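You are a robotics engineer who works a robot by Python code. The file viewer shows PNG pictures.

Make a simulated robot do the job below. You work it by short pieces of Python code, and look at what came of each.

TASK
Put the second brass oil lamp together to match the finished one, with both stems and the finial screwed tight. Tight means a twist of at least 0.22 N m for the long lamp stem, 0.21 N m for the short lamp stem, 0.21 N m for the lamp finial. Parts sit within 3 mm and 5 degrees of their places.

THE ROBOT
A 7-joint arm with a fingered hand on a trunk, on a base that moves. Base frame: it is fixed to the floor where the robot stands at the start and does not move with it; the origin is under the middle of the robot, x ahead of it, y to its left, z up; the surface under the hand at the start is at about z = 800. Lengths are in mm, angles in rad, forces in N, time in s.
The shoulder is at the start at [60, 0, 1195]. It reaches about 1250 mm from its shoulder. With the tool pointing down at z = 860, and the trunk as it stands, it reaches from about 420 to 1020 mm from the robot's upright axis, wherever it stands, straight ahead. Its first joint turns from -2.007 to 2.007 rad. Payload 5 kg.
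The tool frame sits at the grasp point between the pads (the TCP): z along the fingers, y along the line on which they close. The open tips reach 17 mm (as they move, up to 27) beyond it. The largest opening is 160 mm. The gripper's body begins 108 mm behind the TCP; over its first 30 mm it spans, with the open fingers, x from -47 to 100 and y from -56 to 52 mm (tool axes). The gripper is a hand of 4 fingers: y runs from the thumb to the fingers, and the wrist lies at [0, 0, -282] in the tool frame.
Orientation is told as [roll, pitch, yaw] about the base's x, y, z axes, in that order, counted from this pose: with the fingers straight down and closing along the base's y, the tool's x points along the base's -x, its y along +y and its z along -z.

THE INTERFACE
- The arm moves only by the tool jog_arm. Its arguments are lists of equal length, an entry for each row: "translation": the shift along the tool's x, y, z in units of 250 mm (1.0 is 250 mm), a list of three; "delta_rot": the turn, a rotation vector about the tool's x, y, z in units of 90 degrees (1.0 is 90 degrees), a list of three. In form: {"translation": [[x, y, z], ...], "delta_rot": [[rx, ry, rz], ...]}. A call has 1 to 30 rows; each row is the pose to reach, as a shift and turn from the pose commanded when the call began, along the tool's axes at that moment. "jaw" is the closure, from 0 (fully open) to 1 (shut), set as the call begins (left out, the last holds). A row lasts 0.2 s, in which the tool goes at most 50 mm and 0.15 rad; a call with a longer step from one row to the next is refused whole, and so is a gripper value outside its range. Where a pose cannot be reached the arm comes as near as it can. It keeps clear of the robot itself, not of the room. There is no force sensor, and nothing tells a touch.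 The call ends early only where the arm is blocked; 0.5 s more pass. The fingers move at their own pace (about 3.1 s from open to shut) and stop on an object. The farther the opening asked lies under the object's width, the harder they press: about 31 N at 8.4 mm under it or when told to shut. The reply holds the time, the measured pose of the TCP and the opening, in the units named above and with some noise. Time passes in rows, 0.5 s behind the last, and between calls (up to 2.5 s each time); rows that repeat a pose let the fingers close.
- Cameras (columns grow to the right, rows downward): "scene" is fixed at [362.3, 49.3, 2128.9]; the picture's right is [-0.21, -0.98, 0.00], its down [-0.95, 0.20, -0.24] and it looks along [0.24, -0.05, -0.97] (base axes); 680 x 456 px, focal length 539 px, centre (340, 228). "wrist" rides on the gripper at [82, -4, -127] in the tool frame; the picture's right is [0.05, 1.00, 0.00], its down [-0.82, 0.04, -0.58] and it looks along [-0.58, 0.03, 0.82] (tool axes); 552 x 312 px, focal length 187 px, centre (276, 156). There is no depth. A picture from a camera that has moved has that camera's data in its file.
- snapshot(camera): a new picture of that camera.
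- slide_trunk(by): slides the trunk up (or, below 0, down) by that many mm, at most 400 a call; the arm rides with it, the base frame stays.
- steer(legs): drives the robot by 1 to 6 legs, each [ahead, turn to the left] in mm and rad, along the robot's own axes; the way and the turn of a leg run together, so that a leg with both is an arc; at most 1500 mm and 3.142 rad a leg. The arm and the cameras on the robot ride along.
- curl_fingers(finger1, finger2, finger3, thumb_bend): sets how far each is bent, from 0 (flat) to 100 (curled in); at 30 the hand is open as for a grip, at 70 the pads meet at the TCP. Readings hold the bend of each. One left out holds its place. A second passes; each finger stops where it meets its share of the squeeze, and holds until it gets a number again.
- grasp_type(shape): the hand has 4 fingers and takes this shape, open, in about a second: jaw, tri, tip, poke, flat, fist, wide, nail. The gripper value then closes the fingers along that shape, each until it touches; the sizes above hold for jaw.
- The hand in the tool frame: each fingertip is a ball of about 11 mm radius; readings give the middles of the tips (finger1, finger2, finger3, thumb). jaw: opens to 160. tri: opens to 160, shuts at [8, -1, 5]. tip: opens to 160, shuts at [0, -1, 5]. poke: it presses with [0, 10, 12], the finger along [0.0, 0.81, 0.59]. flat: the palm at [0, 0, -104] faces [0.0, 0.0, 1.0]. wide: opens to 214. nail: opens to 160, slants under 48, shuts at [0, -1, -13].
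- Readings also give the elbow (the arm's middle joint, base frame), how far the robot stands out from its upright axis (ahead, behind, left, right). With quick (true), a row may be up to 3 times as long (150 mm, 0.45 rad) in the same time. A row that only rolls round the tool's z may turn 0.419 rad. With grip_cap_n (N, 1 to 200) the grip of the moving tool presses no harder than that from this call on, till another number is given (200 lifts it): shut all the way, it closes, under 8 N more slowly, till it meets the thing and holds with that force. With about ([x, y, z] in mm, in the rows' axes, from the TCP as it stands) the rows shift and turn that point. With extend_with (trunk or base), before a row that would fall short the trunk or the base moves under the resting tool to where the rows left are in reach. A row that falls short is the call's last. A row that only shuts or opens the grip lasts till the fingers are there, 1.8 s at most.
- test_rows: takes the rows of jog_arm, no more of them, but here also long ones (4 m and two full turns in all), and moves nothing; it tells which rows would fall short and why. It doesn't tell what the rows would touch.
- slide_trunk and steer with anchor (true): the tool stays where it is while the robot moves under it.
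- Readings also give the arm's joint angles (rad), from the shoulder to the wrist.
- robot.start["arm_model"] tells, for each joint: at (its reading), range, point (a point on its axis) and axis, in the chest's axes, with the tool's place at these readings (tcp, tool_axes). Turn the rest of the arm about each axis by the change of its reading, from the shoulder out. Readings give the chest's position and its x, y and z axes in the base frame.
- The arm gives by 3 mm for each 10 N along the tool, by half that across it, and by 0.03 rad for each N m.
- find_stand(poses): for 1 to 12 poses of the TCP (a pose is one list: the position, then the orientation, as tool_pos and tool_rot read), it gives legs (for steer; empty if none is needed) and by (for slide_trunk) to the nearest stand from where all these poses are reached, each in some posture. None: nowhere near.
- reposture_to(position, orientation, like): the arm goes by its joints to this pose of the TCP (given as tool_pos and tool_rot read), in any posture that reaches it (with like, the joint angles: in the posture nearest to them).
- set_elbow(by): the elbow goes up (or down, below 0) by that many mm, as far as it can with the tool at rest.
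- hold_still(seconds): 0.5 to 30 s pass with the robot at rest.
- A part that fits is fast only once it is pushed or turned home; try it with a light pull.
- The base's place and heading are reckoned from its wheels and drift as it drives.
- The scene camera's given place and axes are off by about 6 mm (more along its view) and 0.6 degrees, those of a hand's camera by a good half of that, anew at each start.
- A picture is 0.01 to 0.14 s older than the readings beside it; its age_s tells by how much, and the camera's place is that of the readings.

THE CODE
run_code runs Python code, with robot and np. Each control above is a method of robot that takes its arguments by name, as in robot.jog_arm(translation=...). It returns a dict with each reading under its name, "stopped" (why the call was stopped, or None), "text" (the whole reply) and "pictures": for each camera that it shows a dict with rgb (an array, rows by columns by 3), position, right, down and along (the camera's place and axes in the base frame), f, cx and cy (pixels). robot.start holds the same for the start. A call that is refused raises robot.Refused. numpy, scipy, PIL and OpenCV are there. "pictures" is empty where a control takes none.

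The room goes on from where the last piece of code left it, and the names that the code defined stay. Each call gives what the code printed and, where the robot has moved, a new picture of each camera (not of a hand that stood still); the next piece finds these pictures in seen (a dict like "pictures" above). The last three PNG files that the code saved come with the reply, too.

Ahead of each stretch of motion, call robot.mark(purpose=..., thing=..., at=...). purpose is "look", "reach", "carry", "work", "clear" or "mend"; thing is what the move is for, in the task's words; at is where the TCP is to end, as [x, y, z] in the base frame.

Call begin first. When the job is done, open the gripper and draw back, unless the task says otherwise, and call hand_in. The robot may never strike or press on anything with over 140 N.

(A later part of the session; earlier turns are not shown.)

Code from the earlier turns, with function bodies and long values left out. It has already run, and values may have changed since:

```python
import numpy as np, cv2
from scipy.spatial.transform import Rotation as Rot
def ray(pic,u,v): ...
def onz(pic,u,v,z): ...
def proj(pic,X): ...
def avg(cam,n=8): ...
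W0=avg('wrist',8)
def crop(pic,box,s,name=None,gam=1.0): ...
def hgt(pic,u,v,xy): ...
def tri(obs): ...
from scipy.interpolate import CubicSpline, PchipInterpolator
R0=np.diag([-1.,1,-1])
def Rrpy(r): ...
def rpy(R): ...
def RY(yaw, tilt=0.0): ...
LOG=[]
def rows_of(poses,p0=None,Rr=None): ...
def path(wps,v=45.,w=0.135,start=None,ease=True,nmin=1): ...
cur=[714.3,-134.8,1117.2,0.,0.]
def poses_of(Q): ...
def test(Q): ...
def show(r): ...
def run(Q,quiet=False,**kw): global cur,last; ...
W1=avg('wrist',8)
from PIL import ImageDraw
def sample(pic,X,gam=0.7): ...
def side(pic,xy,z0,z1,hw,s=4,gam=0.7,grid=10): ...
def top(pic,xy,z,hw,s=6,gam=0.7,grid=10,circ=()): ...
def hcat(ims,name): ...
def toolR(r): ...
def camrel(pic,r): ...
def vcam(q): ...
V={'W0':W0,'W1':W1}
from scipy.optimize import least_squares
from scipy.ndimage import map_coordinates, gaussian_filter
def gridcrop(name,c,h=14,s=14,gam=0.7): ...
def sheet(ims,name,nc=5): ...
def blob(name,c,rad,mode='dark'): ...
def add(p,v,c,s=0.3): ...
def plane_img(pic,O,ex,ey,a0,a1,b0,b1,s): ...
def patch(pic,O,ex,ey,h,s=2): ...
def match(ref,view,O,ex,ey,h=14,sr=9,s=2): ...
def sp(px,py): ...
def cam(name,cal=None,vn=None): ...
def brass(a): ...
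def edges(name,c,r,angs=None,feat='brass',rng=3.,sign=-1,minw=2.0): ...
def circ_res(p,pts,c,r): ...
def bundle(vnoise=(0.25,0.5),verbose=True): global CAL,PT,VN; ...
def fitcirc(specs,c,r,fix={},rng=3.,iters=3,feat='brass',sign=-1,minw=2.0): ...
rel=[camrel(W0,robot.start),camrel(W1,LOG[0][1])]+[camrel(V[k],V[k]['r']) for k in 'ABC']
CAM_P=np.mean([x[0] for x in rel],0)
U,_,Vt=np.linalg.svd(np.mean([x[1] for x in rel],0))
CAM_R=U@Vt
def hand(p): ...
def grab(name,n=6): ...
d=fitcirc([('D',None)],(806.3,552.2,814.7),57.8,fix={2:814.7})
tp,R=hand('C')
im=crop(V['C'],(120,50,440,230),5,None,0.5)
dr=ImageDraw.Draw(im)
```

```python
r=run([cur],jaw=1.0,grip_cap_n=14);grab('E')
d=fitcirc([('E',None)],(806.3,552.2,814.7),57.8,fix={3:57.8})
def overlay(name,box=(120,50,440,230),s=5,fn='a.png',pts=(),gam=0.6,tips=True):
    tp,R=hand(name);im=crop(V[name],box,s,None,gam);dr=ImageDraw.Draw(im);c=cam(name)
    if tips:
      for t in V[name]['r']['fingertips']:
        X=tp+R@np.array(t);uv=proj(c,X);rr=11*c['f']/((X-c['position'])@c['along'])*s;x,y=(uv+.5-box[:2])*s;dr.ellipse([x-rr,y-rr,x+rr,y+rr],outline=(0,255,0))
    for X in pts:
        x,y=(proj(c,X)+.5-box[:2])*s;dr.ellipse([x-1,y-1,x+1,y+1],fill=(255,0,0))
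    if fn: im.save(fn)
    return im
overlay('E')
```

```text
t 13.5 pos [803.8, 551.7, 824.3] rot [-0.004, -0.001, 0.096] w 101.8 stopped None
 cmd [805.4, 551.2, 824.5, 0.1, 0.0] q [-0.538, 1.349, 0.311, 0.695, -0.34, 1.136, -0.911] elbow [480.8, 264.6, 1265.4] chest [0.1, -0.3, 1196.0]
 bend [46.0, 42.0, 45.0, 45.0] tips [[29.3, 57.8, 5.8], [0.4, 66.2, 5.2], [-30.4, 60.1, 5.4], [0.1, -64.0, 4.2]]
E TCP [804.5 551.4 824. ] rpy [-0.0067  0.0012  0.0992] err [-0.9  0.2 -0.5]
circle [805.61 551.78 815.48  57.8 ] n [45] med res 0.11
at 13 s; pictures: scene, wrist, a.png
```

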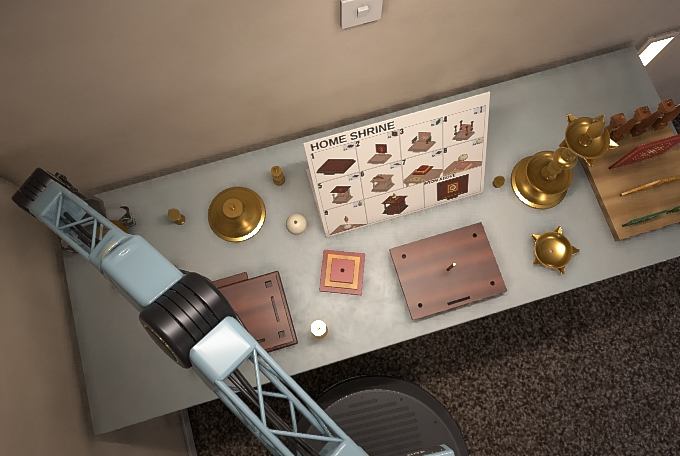

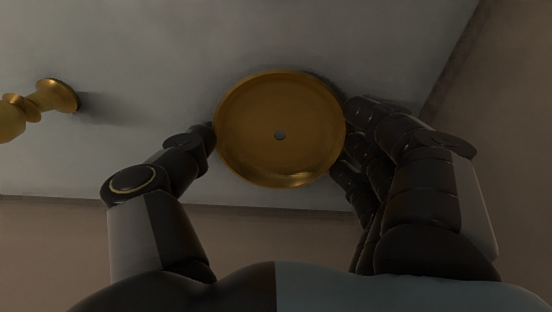

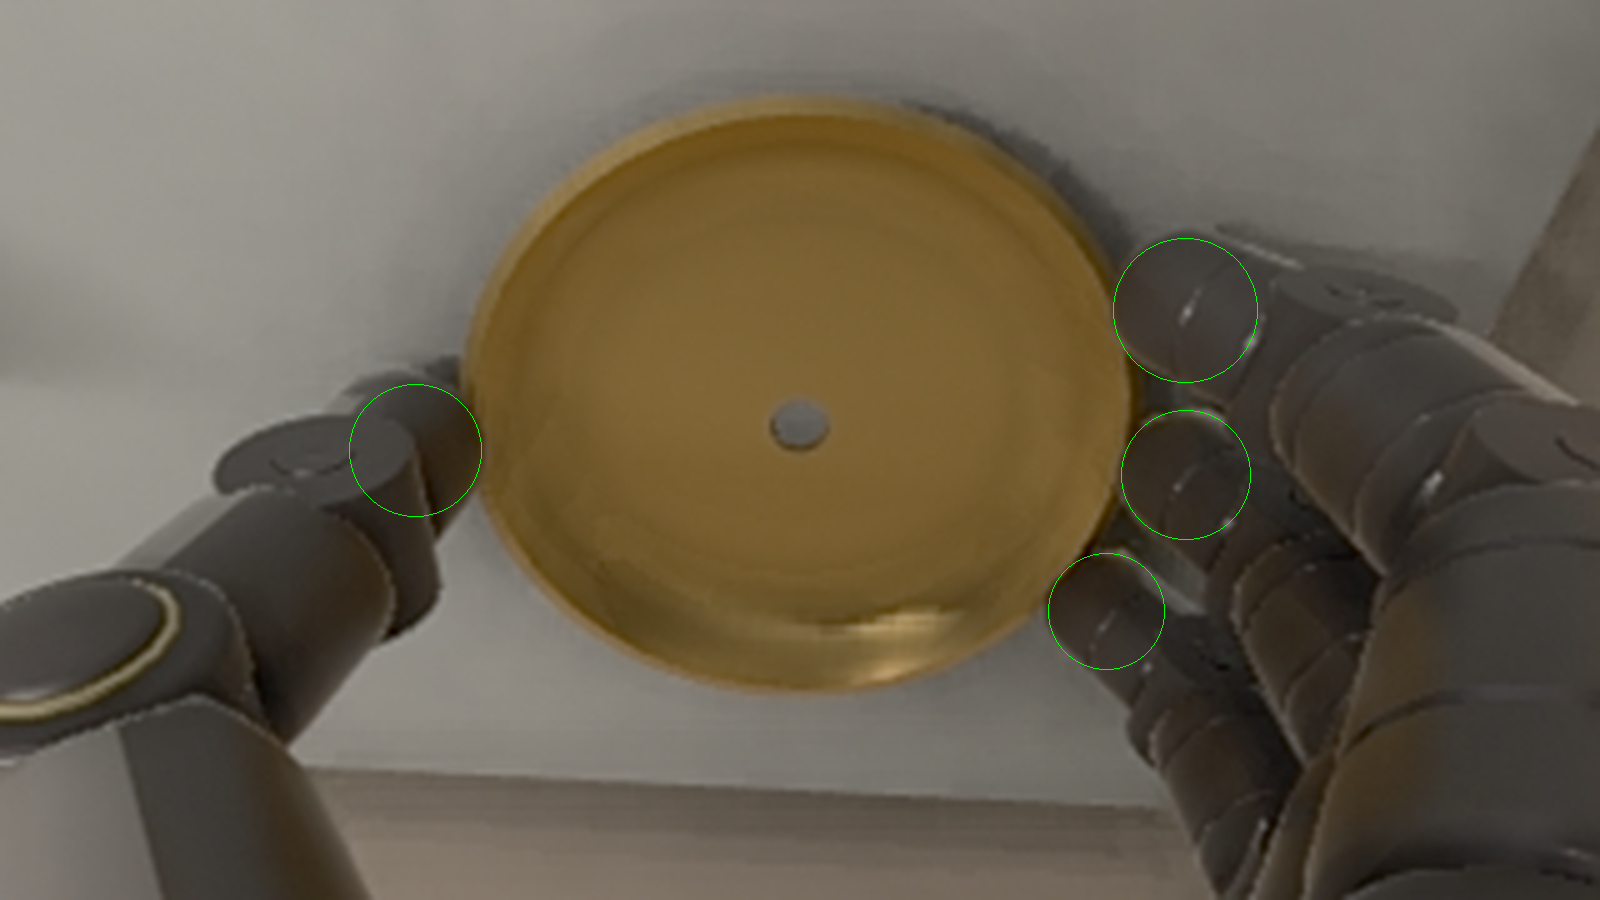

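```python
robot.mark(purpose="carry",thing="lamp drip dish",at=[779,223,882])
r=run(path([(803.4,547,842,0.1)],v=9,ease=False));grab('F')
def fitcirc3(view,c,r,angs=None,rng=3,feat='brass',sign=-1,extra=None):
    """circle with tilt, fixed radius"""
    x=fitcirc([(view,angs)],c,r,fix={3:r},rng=rng,feat=feat,sign=sign);p=cam(view);E=edges(view,x[:3],r,angs,feat,2.0,sign)
    def f(y):
        Rm=Rot.from_rotvec([y[3]*1e-3,y[4]*1e-3,0]).as_matrix()
        q=dict(p);q['position']=Rm.T@(p['position']-y[:3])
        for k in('right','down','along'):q[k]=Rm.T@p[k]
        return circ_res(q,E,np.zeros(3),r)
    s=least_squares(f,np.r_[x[:3],0,0],loss='cauchy',f_scale=0.2)
    print(' tilted',s.x,'med %.2f'%np.median(np.abs(s.fun)));return s.x
def inhand(view,X):
    tp,R=hand(view);return R.T@(np.asarray(X)-tp)
for k,c in (('C',(806.4,551.1,814.7)),('D',(806.1,553.3,815.9)),('E',(805.6,551.8,815.5)),('F',hand('F')[0]+(1,0.4,-8.5))):
    x=fitcirc3(k,c,57.8);print(k,'in hand',inhand(k,x[:3]))
overlay('F')
```

```text
t 15.3 pos [803.3, 547.6, 841.9] rot [0.0, -0.001, 0.099] w 61.8 stopped None
 cmd [803.4, 547.0, 842.0, 0.1, 0.0] q [-0.527, 1.309, 0.314, 0.744, -0.337, 1.126, -0.909] elbow [479.9, 259.1, 1287.1] chest [0.3, -0.2, 1196.0]
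 bend [57.0, 52.0, 56.0, 54.0] tips [[30.2, 37.3, 6.9], [-0.2, 46.0, 6.2], [-30.2, 38.2, 6.2], [-0.2, -45.4, 3.4]]
F TCP [802.5 548.1 840.8] rpy [-0.0013  0.0011  0.1004] err [-0.9  1.1 -1.2]
circle [806.5  551.03 814.91  57.8 ] n [60] med res 0.10
 tilted [806.6 550.9 814.8   6.2  -1.7] med 0.09
C in hand [ -7.6 -11.9  68.5]
circle [806.08 553.32 815.94  57.8 ] n [49] med res 0.11
 tilted [806.1 553.4 815.8  -4.3  -2.5] med 0.12
D in hand [-0.8  2.3  7.1]
circle [805.6  551.78 815.5   57.8 ] n [45] med res 0.10
 tilted [805.6 551.8 815.5  -1.2   0.7] med 0.12
E in hand [-1.1  0.3  8.5]
circle [805.76 547.17 814.12  57.8 ] n [41] med res 0.10
 tilted [805.6 547.3 814.6  -8.3   4.5] med 0.10
F in hand [-3.1 -1.1 26.2]
at 16 s; pictures: scene, wrist, a.png
```

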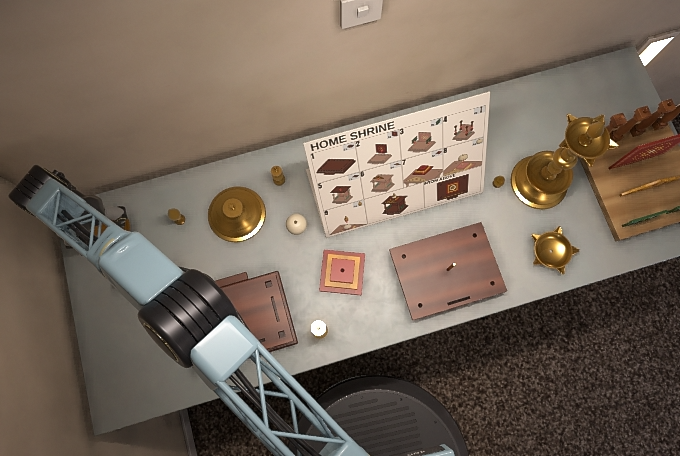

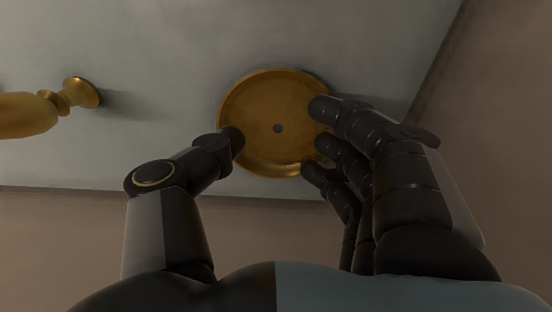

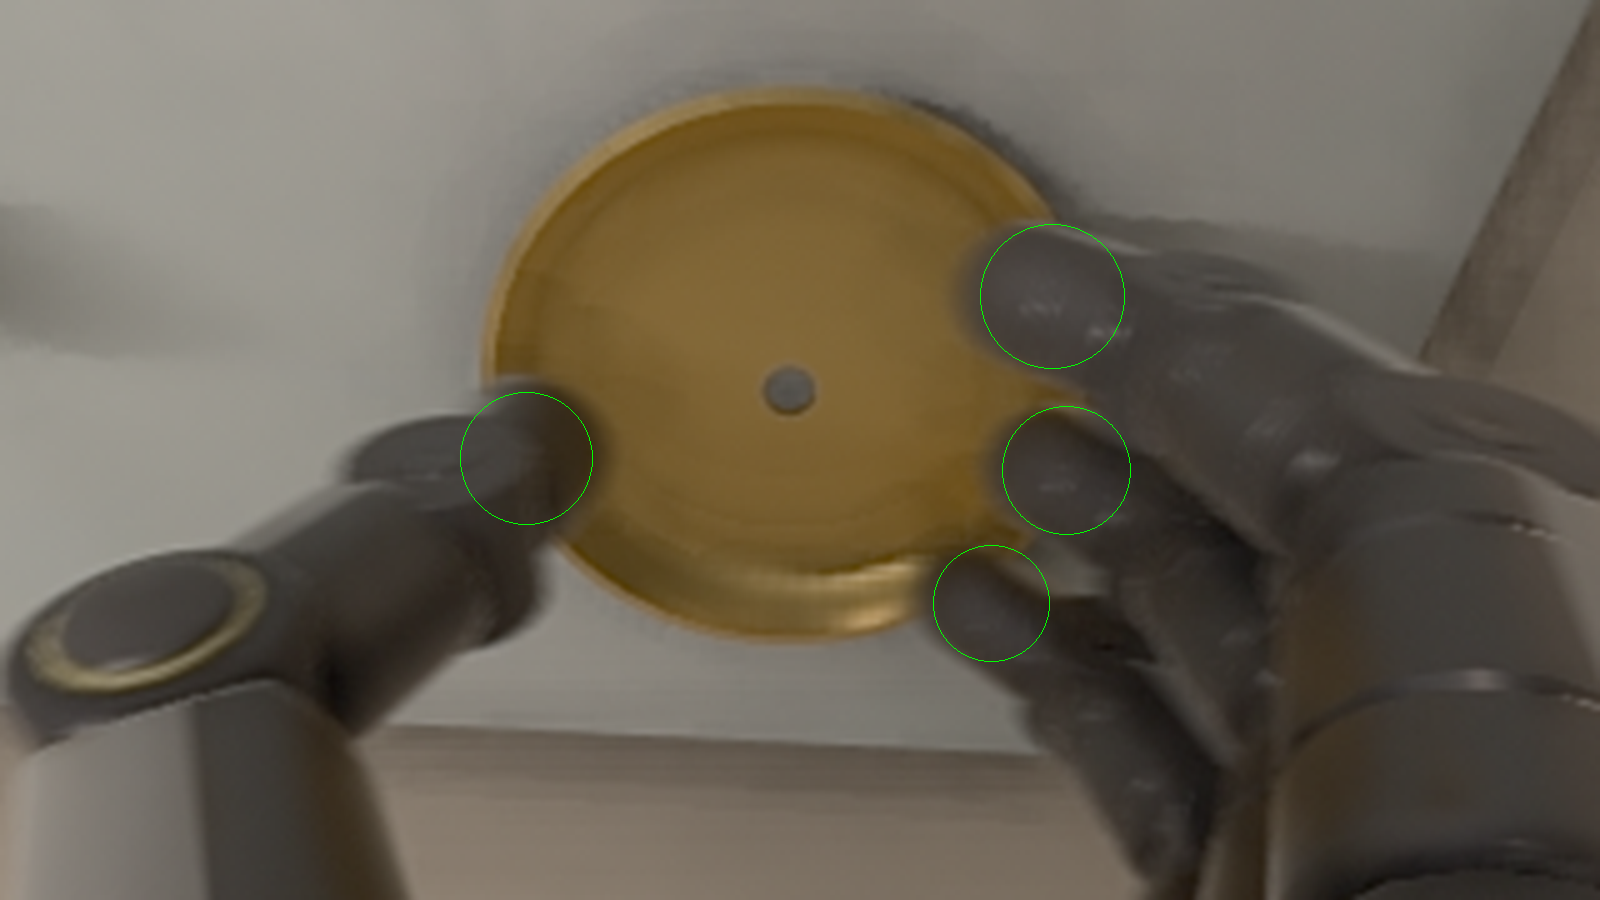

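```python
def RY(yaw,tilt=0.,roll=0.):
    return Rot.from_euler('z',yaw).as_matrix()@Rot.from_euler('y',-tilt).as_matrix()@Rot.from_euler('x',roll).as_matrix()@R0
def pad(x): return list(x)+[0.]*(6-len(x))
def poses_of(Q): return [(np.array(q[:3],float),RY(*pad(q)[3:])) for q in Q]
def path(wps,v=45.,w=0.135,start=None,ease=True,nmin=1):
    W=np.array([pad(cur if start is None else start)]+[pad(x) for x in wps],float)
    seg=np.maximum(np.linalg.norm(np.diff(W[:,:3],axis=0),axis=1)/v,np.linalg.norm(np.diff(W[:,3:],axis=0),axis=1)/w)
    s=np.r_[0,np.cumsum(np.maximum(seg,1e-3))]
    f=PchipInterpolator(s,W) if len(W)>2 else (lambda t: W[0]+np.outer(t/s[-1],W[1]-W[0]))
    t=np.linspace(0,s[-1],2000);Q=f(t)
    ds=np.maximum(np.linalg.norm(np.diff(Q[:,:3],axis=0),axis=1)/v,np.linalg.norm(np.diff(Q[:,3:],axis=0),axis=1)/w)
    c=np.r_[0,np.cumsum(ds)];Ltot=c[-1]
    n=max(nmin,int(np.ceil(Ltot)))
    if ease and Ltot>2.5:
        n=max(nmin,int(np.ceil(Ltot+1.3)));wt=np.ones(n);wt[0]=.55;wt[-1]=.4;wt[-2]=.8
    else: wt=np.ones(n)
    u=np.cumsum(wt)/wt.sum()*Ltot
    out=f(np.interp(u,c,t)); out[-1]=W[-1]
    return out
robot.mark(purpose="mend",thing="lamp drip dish",at=[806,547,818])
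r=run([cur],jaw=0.13);grab('G0',2);overlay('G0',fn='a.png')
```

```text
t 18.0 pos [803.3, 547.5, 841.7] rot [-0.001, 0.001, 0.099] w 137.5 stopped None
 cmd [803.4, 547.0, 842.0, 0.1, 0.0] q [-0.527, 1.309, 0.314, 0.744, -0.337, 1.127, -0.909] elbow [479.9, 259.1, 1287.1] chest [0.4, -0.2, 1196.0]
 bend [35.0, 35.0, 35.0, 36.0] tips [[30.5, 79.8, 6.1], [0.0, 80.5, 6.4], [-29.8, 79.8, 5.8], [0.4, -81.4, 4.0]]
G0 TCP [802.5 548.1 840.7] rpy [-0.0012  0.0012  0.1004] err [-0.9  1.1 -1.3]
at 18 s; pictures: scene, wrist, a.png
```

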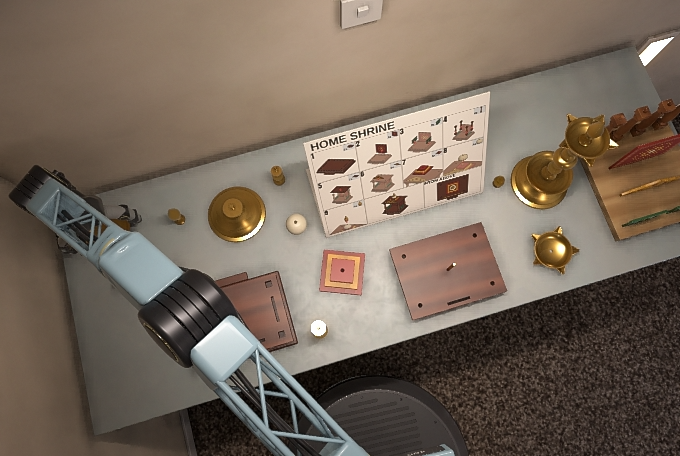

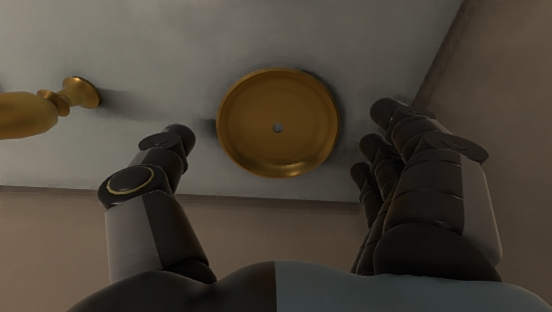

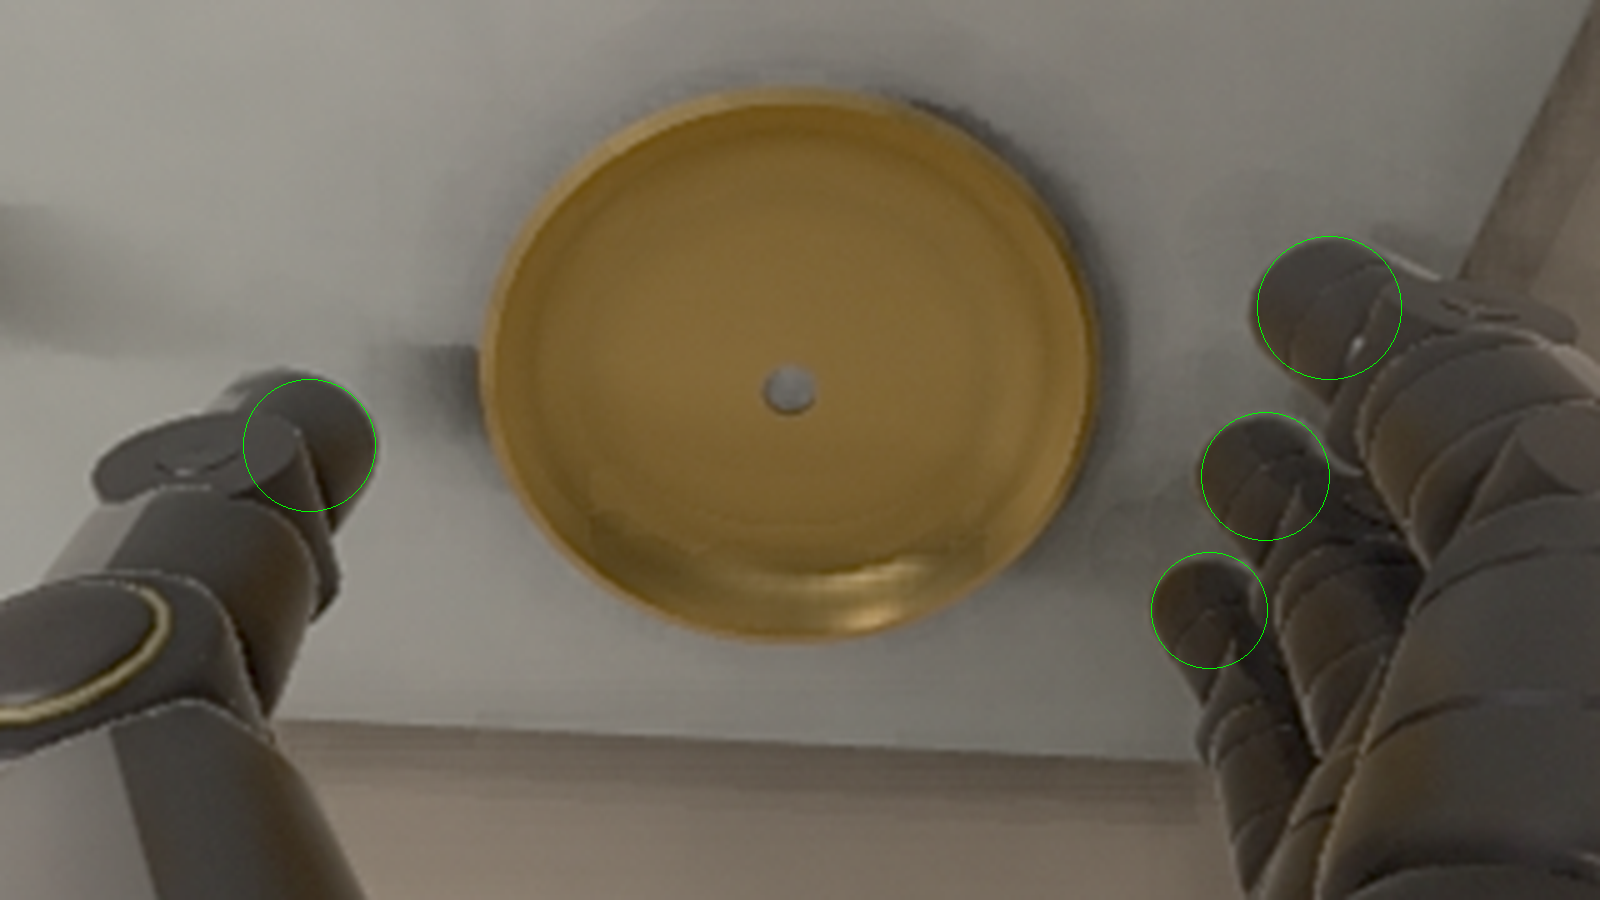

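```python
r=run(path([(805.7,547.6,818.2,0.1,0,0.017)],v=12,ease=False));grab('G1',2)
x=fitcirc3('G1',(805.7,547.2,814.7),57.8);print('in hand',inhand('G1',x[:3]))
overlay('G1',fn='a.png')
```

```text
t 19.0 pos [803.8, 545.9, 818.3] rot [0.013, -0.003, 0.101] w 137.5 stopped None
 cmd [805.7, 547.6, 818.2, 0.1, 0.0, 0.017] q [-0.52, 1.333, 0.316, 0.745, -0.333, 1.091, -0.916] elbow [484.1, 259.4, 1272.9] chest [0.4, -0.2, 1196.0]
 bend [35.0, 35.0, 35.0, 36.0] tips [[30.5, 79.8, 6.1], [0.0, 80.5, 6.4], [-29.8, 79.8, 5.8], [0.4, -81.4, 4.0]]
G1 TCP [804.8 546.1 817.6] rpy [ 0.0136 -0.0008  0.102 ] err [-0.9 -1.5 -0.6]
circle [806.98 546.09 813.46  57.8 ] n [57] med res 0.10
 tilted [807.  546.1 813.4  -2.1  -1.4] med 0.13
in hand [-2.2 -0.3  4.2]
at 19 s; pictures: scene, wrist, a.png
```

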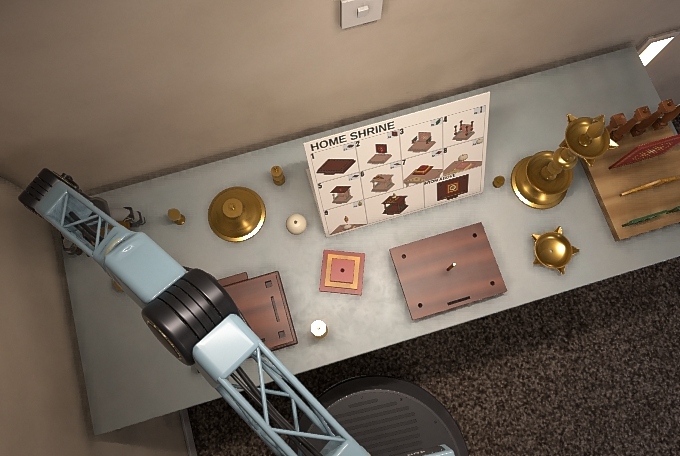

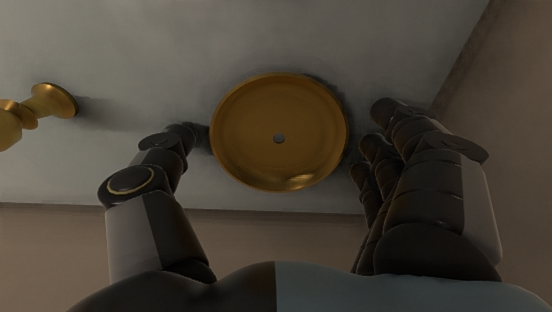

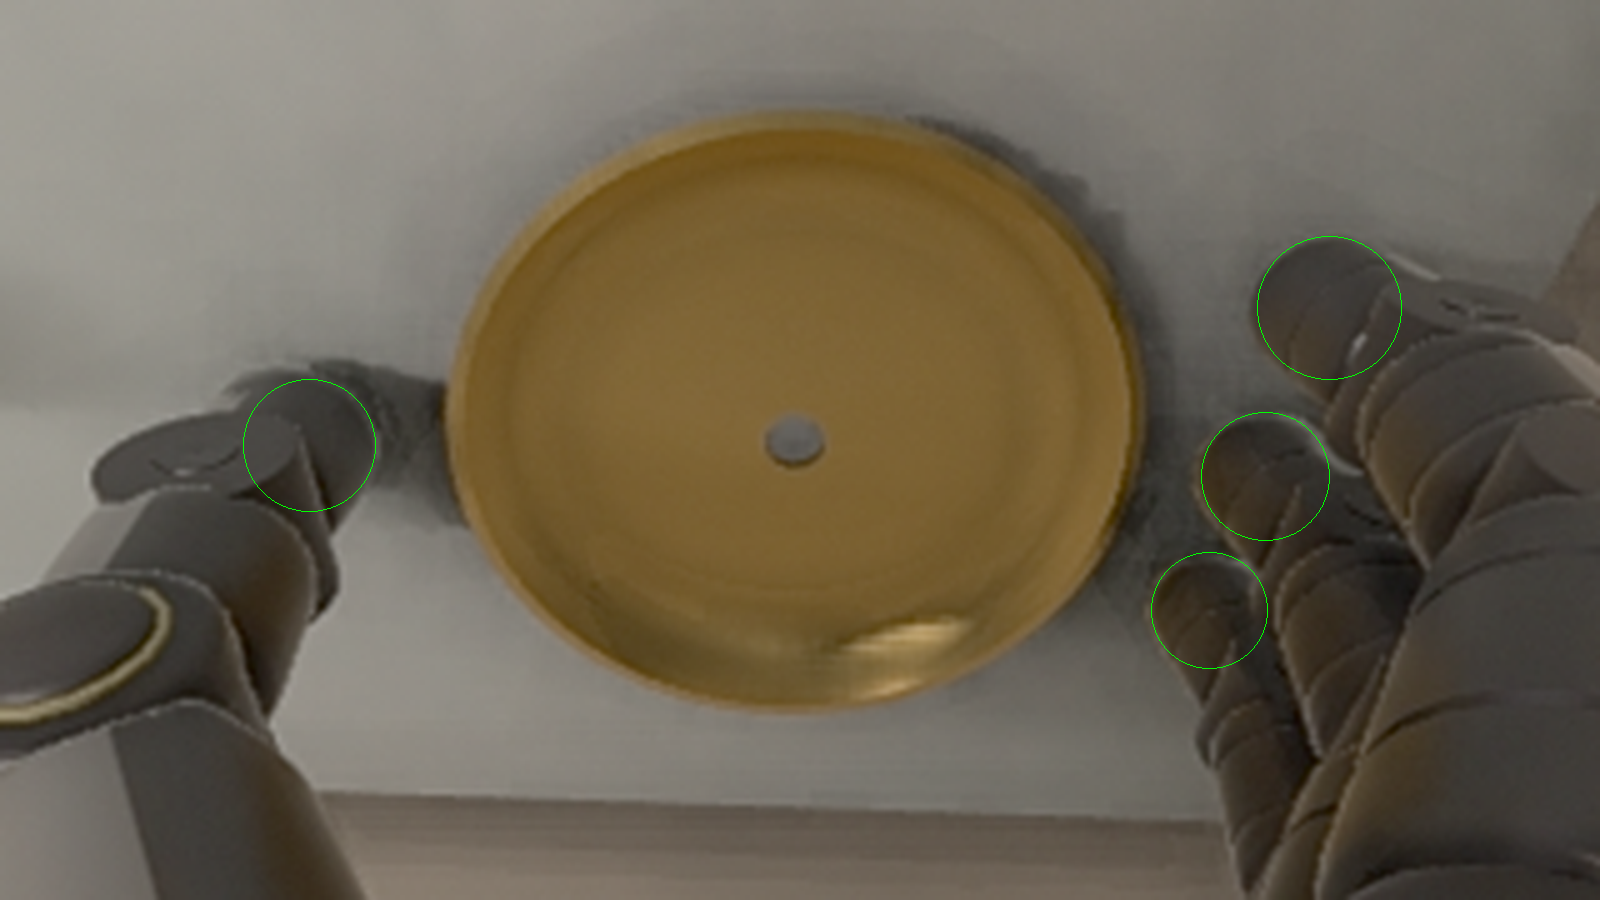

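```python
x=fitcirc3('G0',(805.7,547.2,814.7),57.8)
def line_y(name,ys):
    p=cam(name);g=gaussian_filter(brass(V[name]['rgb']),0.3).astype(np.float32);out=[]
    for y in ys:
        xs=np.arange(890,935,.1);X=np.c_[xs,np.full_like(xs,y),np.full_like(xs,801)];uv=proj(p,X).astype(np.float32)
        pr=cv2.remap(g,uv[None,:,0],uv[None,:,1],cv2.INTER_CUBIC)[0];d=np.gradient(gaussian_filter(pr,8));out.append(xs[d.argmax()])
    return np.polyfit(np.array(ys)-550,out,1)
for k in('C','D','E','F','G0','G1'):
    with np.printoptions(precision=3):print(k,line_y(k,np.arange(490,600,4)),end=' ')
    f=fitcirc([(k,np.r_[np.arange(20,161,6)])],(797,364,803),14.5,fix={2:803,3:14.3})
```

```text
circle [805.77 547.06 814.18  57.8 ] n [60] med res 0.10
 tilted [805.7 547.1 814.3  -0.4   1.6] med 0.10
C [ -0.081 912.59 ] circle [797.16 366.86 803.    14.3 ] n [24] med res 0.20
D [ -0.074 913.004] circle [798.21 364.5  803.    14.3 ] n [20] med res 0.18
E [ -0.079 911.772] circle [797.46 365.36 803.    14.3 ] n [18] med res 0.23
F [ -0.084 910.373] circle [796.59 367.65 803.    14.3 ] n [23] med res 0.35
G0 [ -0.076 910.72 ] circle [796.33 367.77 803.    14.3 ] n [22] med res 0.23
G1 [ -0.097 910.299] circle [797.99 366.82 803.    14.3 ] n [22] med res 0.20
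at 19 s; pictures: none, as the robot has not moved
```

```python
robot.mark(purpose="reach",thing="lamp drip dish",at=[807,547,816])
q=[807.2,547.4,816.4,0.1,0,0.017]
r=run([q]*5,jaw=1.0,grip_cap_n=12);grab('G2',3)
x=fitcirc3('G2',(807,546.2,813.7),57.8);print('in hand',inhand('G2',x[:3]))
overlay('G2',fn='a.png')
```

```text
t 20.5 pos [805.3, 546.8, 817.3] rot [0.012, -0.002, 0.1] w 107.1 stopped None
 cmd [807.2, 547.4, 816.4, 0.1, 0.0, 0.017] q [-0.522, 1.342, 0.316, 0.728, -0.335, 1.1, -0.92] elbow [483.0, 257.3, 1265.9] chest [0.2, -0.3, 1196.0]
 bend [45.0, 42.0, 45.0, 42.0] tips [[30.0, 60.9, 6.2], [0.6, 67.5, 5.7], [-29.7, 60.2, 6.4], [-0.6, -70.5, 2.7]]
G2 TCP [806.4 545.9 816.7] rpy [ 0.0117 -0.0014  0.0995] err [-0.8 -1.5  0.3]
circle [806.53 544.33 814.36  57.8 ] n [51] med res 0.11
 tilted [806.6 544.3 814.3   0.9  -1.5] med 0.10
in hand [ 0.  -1.6  2.4]
at 20 s; pictures: scene, wrist, a.png
```

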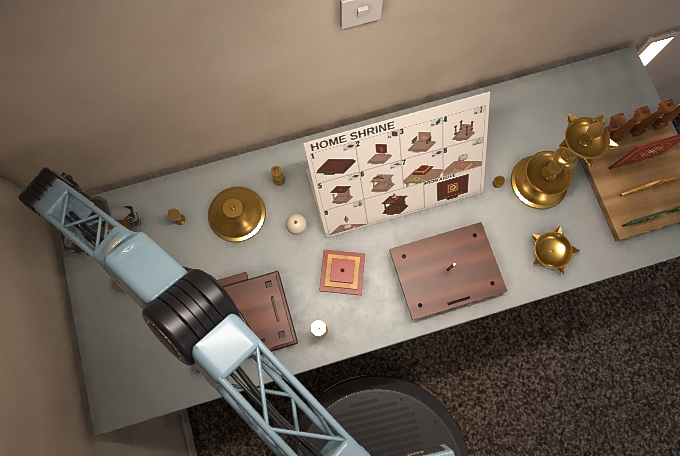

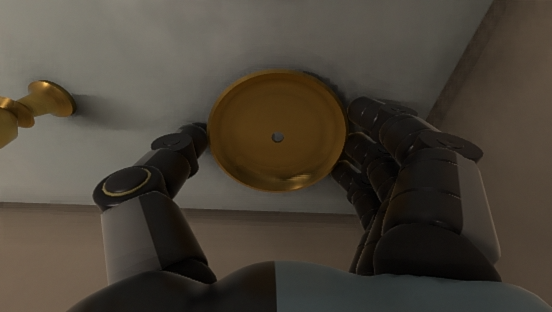

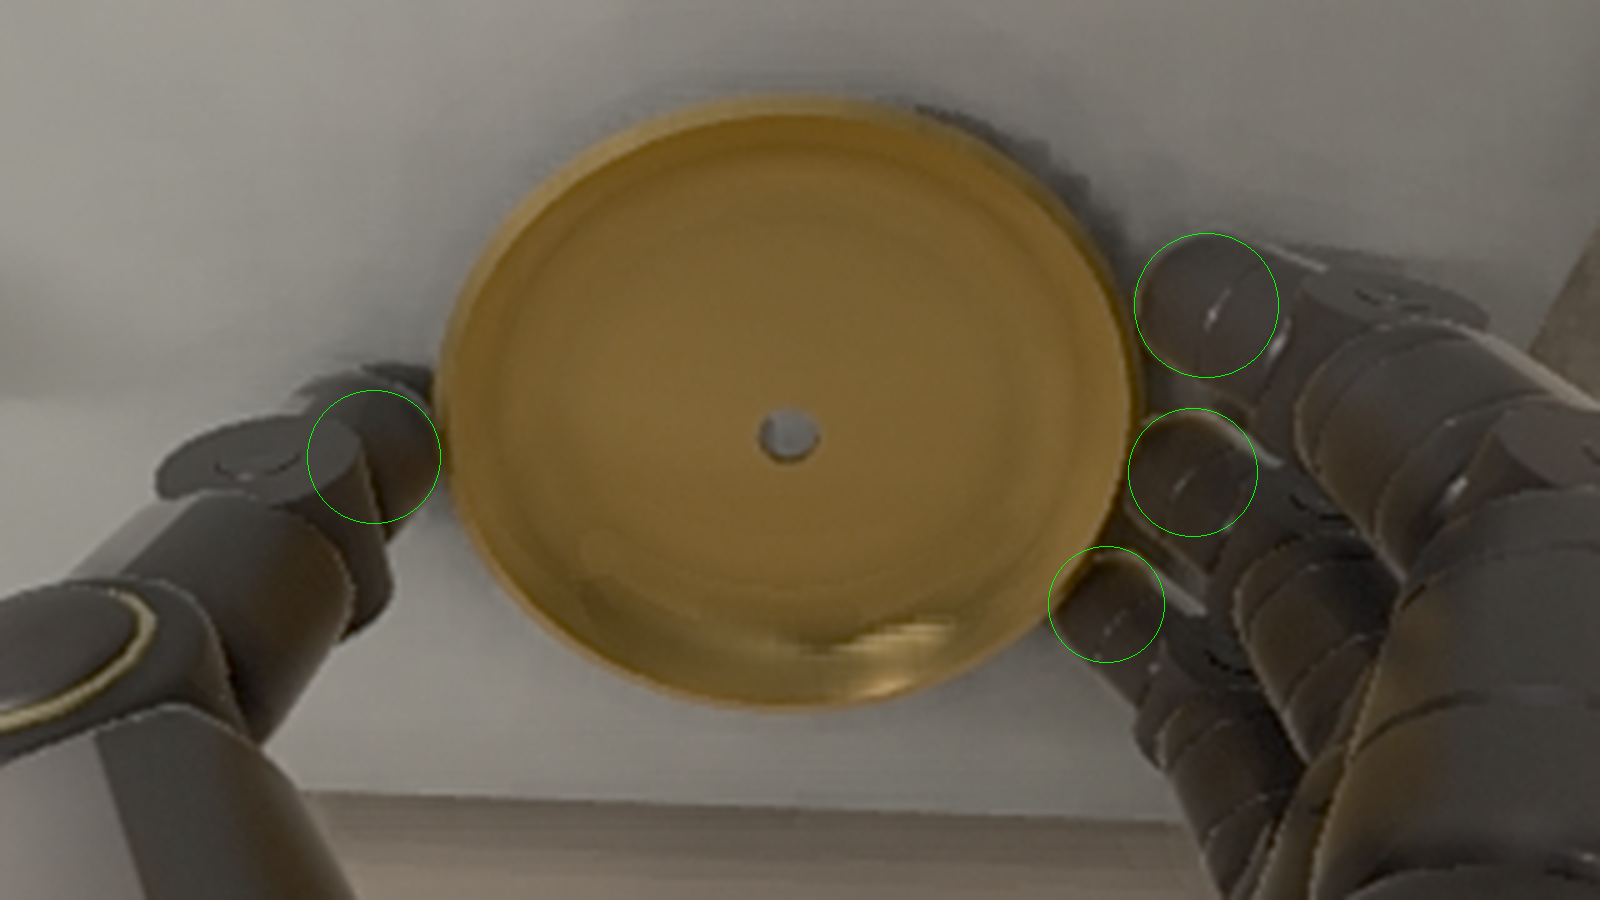

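```python
robot.mark(purpose="carry",thing="lamp drip dish",at=[779,223,878])
r=run([[807.2,547.4,820,0.1,0,0.017],[806.8,547,826,0.1,0,0.017],[805,545,836,0.1,0,0.017]]);grab('G3',3)
x=fitcirc3('G3',hand('G3')[0]+(0,-1.6,-2.4),57.8);print('in hand',inhand('G3',x[:3]))
overlay('G3',fn='a.png')
```

```text
t 22.3 pos [804.1, 543.2, 836.2] rot [0.013, -0.003, 0.099] w 65.3 stopped None
 cmd [805.0, 545.0, 836.0, 0.1, 0.0, 0.017] q [-0.515, 1.304, 0.318, 0.768, -0.332, 1.098, -0.916] elbow [481.7, 251.9, 1287.6] chest [0.3, -0.3, 1196.0]
 bend [55.0, 51.0, 55.0, 54.0] tips [[29.9, 38.8, 6.1], [0.1, 49.0, 6.4], [-31.1, 40.7, 6.4], [0.7, -45.0, 3.9]]
G3 TCP [803.  543.4 835.2] rpy [ 0.0134 -0.0024  0.0994] err [-2.  -1.6 -0.8]
circle [805.86 532.86 814.7   57.8 ] n [46] med res 0.08
 tilted [805.9 532.9 814.7  -1.1   1.2] med 0.10
in hand [ -1.7 -11.   20.4]
at 23 s; pictures: scene, wrist, a.png
```

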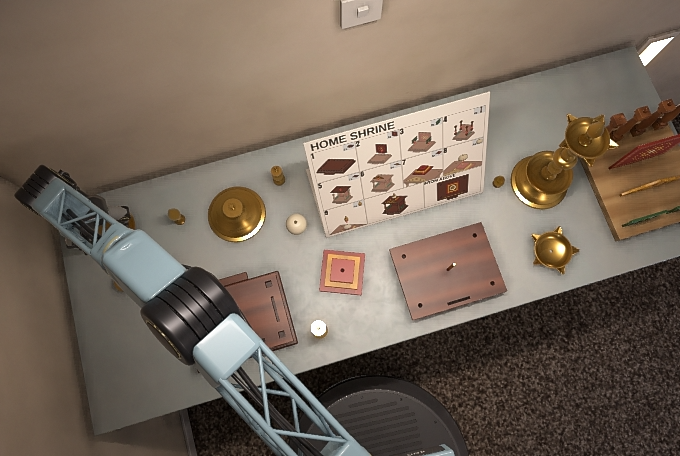

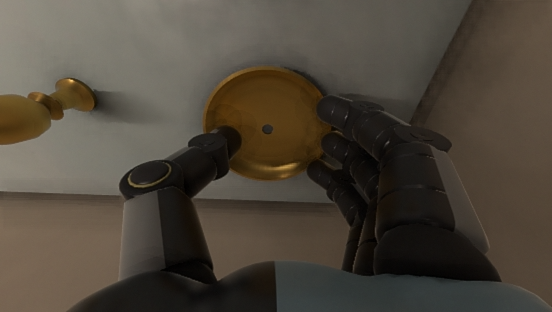

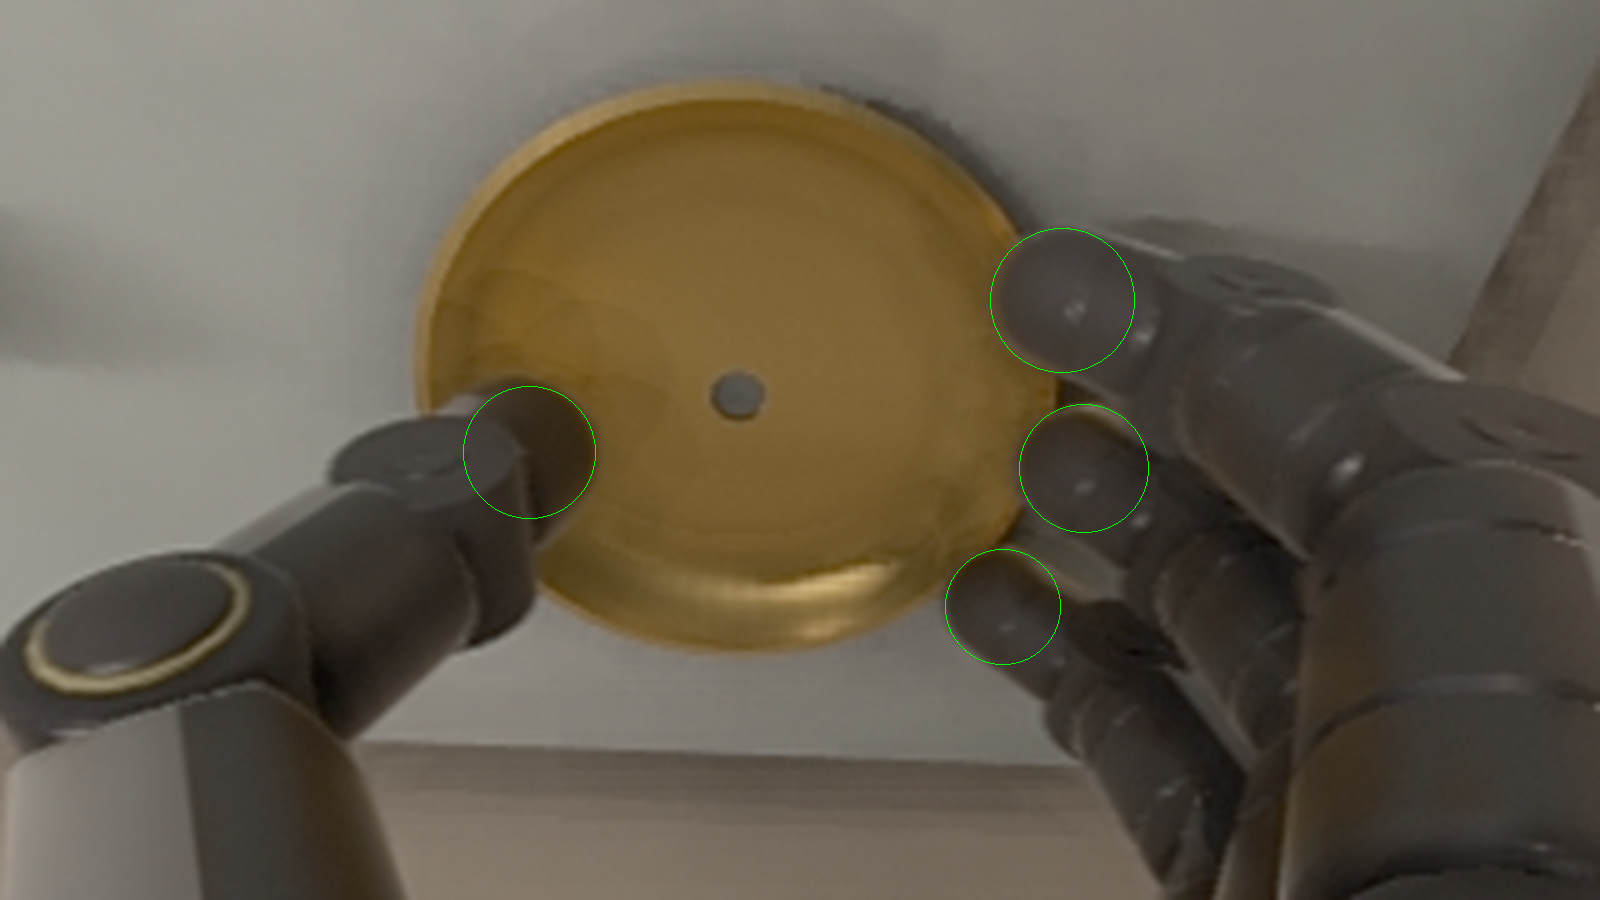

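```python
robot.mark(purpose="mend",thing="lamp drip dish",at=[806,533,818])
r=run([cur],jaw=0.13,quiet=True)
r=run(path([(806.5,535,828,0.1,0,0.008),(806.8,534.5,818.6,0.1,0,0.006)],v=11,ease=False));grab('H1',2)
x=fitcirc3('H1',(805.9,532.9,814.7),57.8);print('in hand',inhand('H1',x[:3]))
overlay('H1',fn='a.png')
```

```text
t 25.5 pos [806.0, 533.0, 818.5] rot [0.005, 0.002, 0.1] w 139.1 stopped None
 cmd [806.8, 534.5, 818.6, 0.1, 0.0, 0.006] q [-0.508, 1.318, 0.311, 0.777, -0.335, 1.082, -0.92] elbow [483.2, 252.8, 1279.2] chest [0.3, -0.2, 1196.0]
 bend [35.0, 35.0, 35.0, 36.0] tips [[29.4, 79.4, 6.4], [0.1, 80.1, 7.3], [-30.0, 79.4, 7.5], [-0.2, -81.8, 3.8]]
H1 TCP [805.2 532.5 818.1] rpy [0.0043 0.0015 0.0989] err [-1.6 -2.  -0.5]
circle [806.5  533.   814.79  57.8 ] n [53] med res 0.11
 tilted [806.4 533.  815.   -0.8   3.8] med 0.12
in hand [-1.3  0.4  3.1]
at 25 s; pictures: scene, wrist, a.png
```

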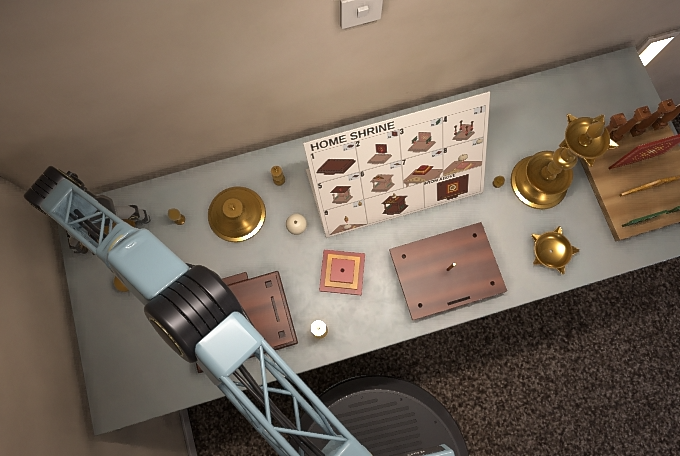

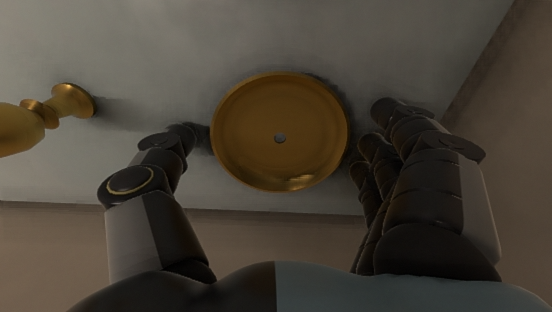

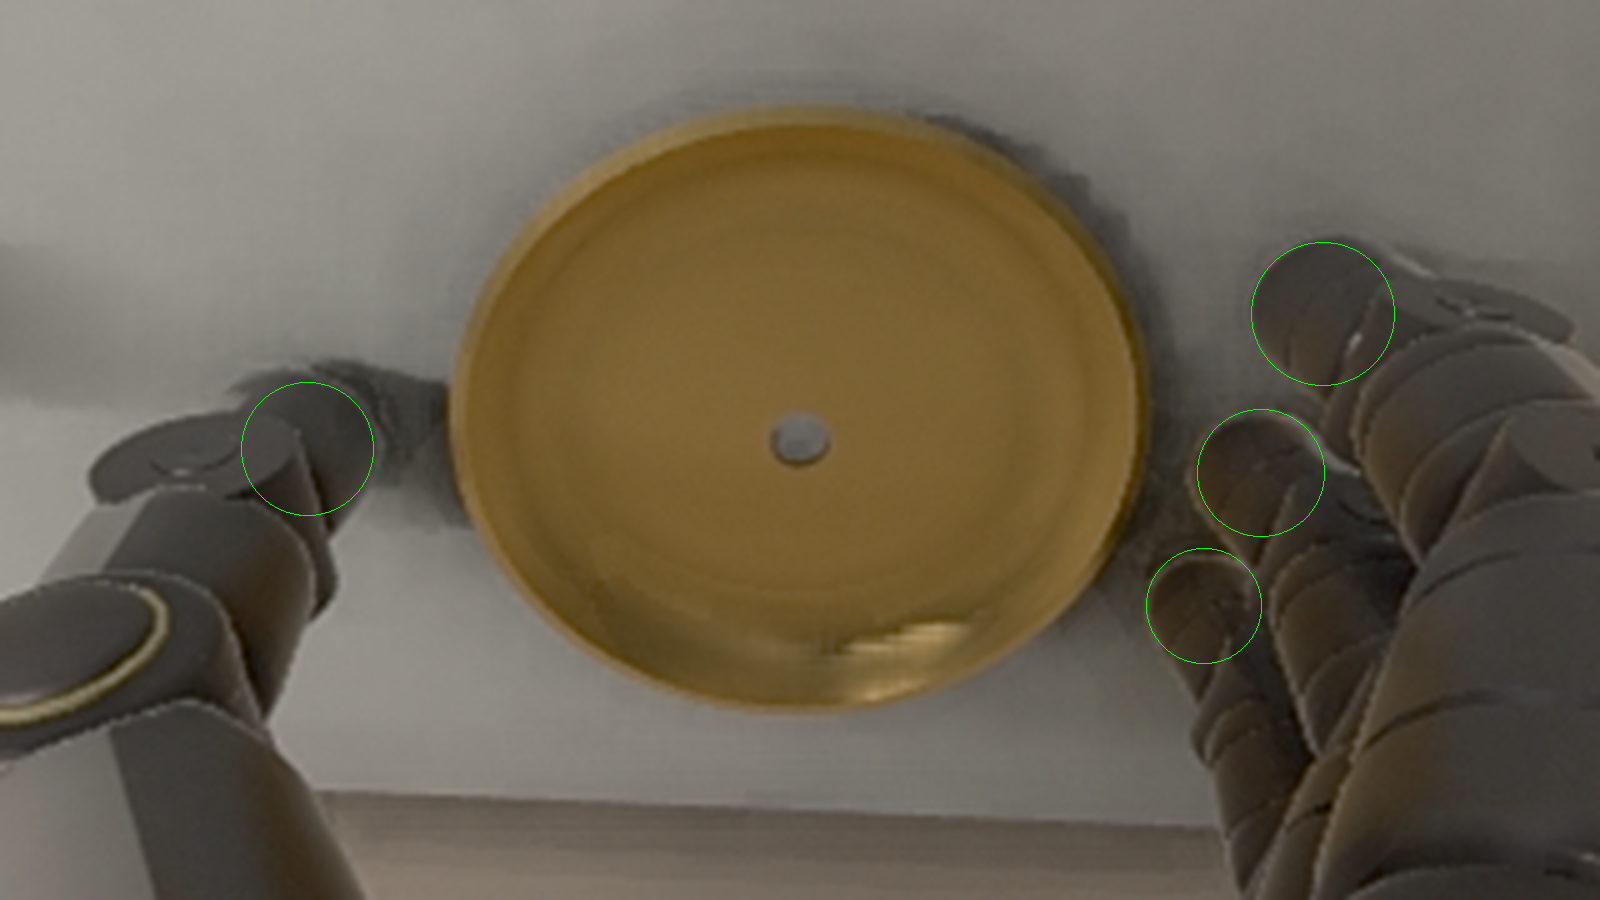

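```python
q=[807.6,535.0,818.3,0.1,0,0.006]
r=run([q]*10,jaw=1.0,grip_cap_n=24);grab('H2',2)
x=fitcirc3('H2',(806.4,533,814.7),57.8);print('in hand',inhand('H2',x[:3]))
overlay('H2',fn='a.png')
r=robot.hold_still(seconds=0.5);last=r;show(r);grab('H3',2)
x=fitcirc3('H3',(806.4,533,814.7),57.8);print('in hand',inhand('H3',x[:3]))
overlay('H3',fn='b.png')
```

```text
t 29.0 pos [807.4, 533.7, 818.5] rot [0.006, 0.002, 0.099] w 98.7 stopped None
 cmd [807.6, 535.0, 818.3, 0.1, 0.0, 0.006] q [-0.508, 1.323, 0.311, 0.766, -0.335, 1.086, -0.923] elbow [485.3, 254.6, 1274.5] chest [0.3, -0.2, 1196.0]
 bend [47.0, 43.0, 47.0, 44.0] tips [[29.7, 56.9, 6.3], [-0.8, 65.2, 6.7], [-30.0, 58.0, 5.1], [0.0, -65.8, 3.8]]
H2 TCP [806.7 534.7 817.9] rpy [0.0078 0.0026 0.0992] err [-0.9 -0.3 -0.4]
circle [806.51 533.84 815.02  57.8 ] n [47] med res 0.10
 tilted [806.6 533.8 814.9   4.3  -1.2] med 0.11
in hand [ 0.2 -0.9  3. ]
t 29.5 pos [807.4, 533.6, 818.5] rot [0.006, 0.002, 0.099] w 98.7 stopped None
 cmd [807.6, 535.0, 818.3, 0.1, 0.0, 0.006] q [-0.508, 1.323, 0.311, 0.766, -0.335, 1.086, -0.923] elbow [486.1, 251.3, 1278.3] chest [0.3, -0.2, 1196.0]
 bend [47.0, 43.0, 47.0, 44.0] tips [[29.7, 56.9, 6.3], [-0.8, 65.2, 6.7], [-30.0, 58.0, 5.1], [0.0, -65.8, 3.8]]
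H3 TCP [806.7 534.6 817.9] rpy [0.0078 0.0026 0.0992] err [-0.9 -0.4 -0.4]
circle [806.48 533.75 815.06  57.8 ] n [46] med res 0.10
 tilted [806.5 533.8 814.9   1.   -2. ] med 0.10
in hand [ 0.2 -0.9  3. ]
at 30 s; pictures: scene, wrist, a.png, b.png
```

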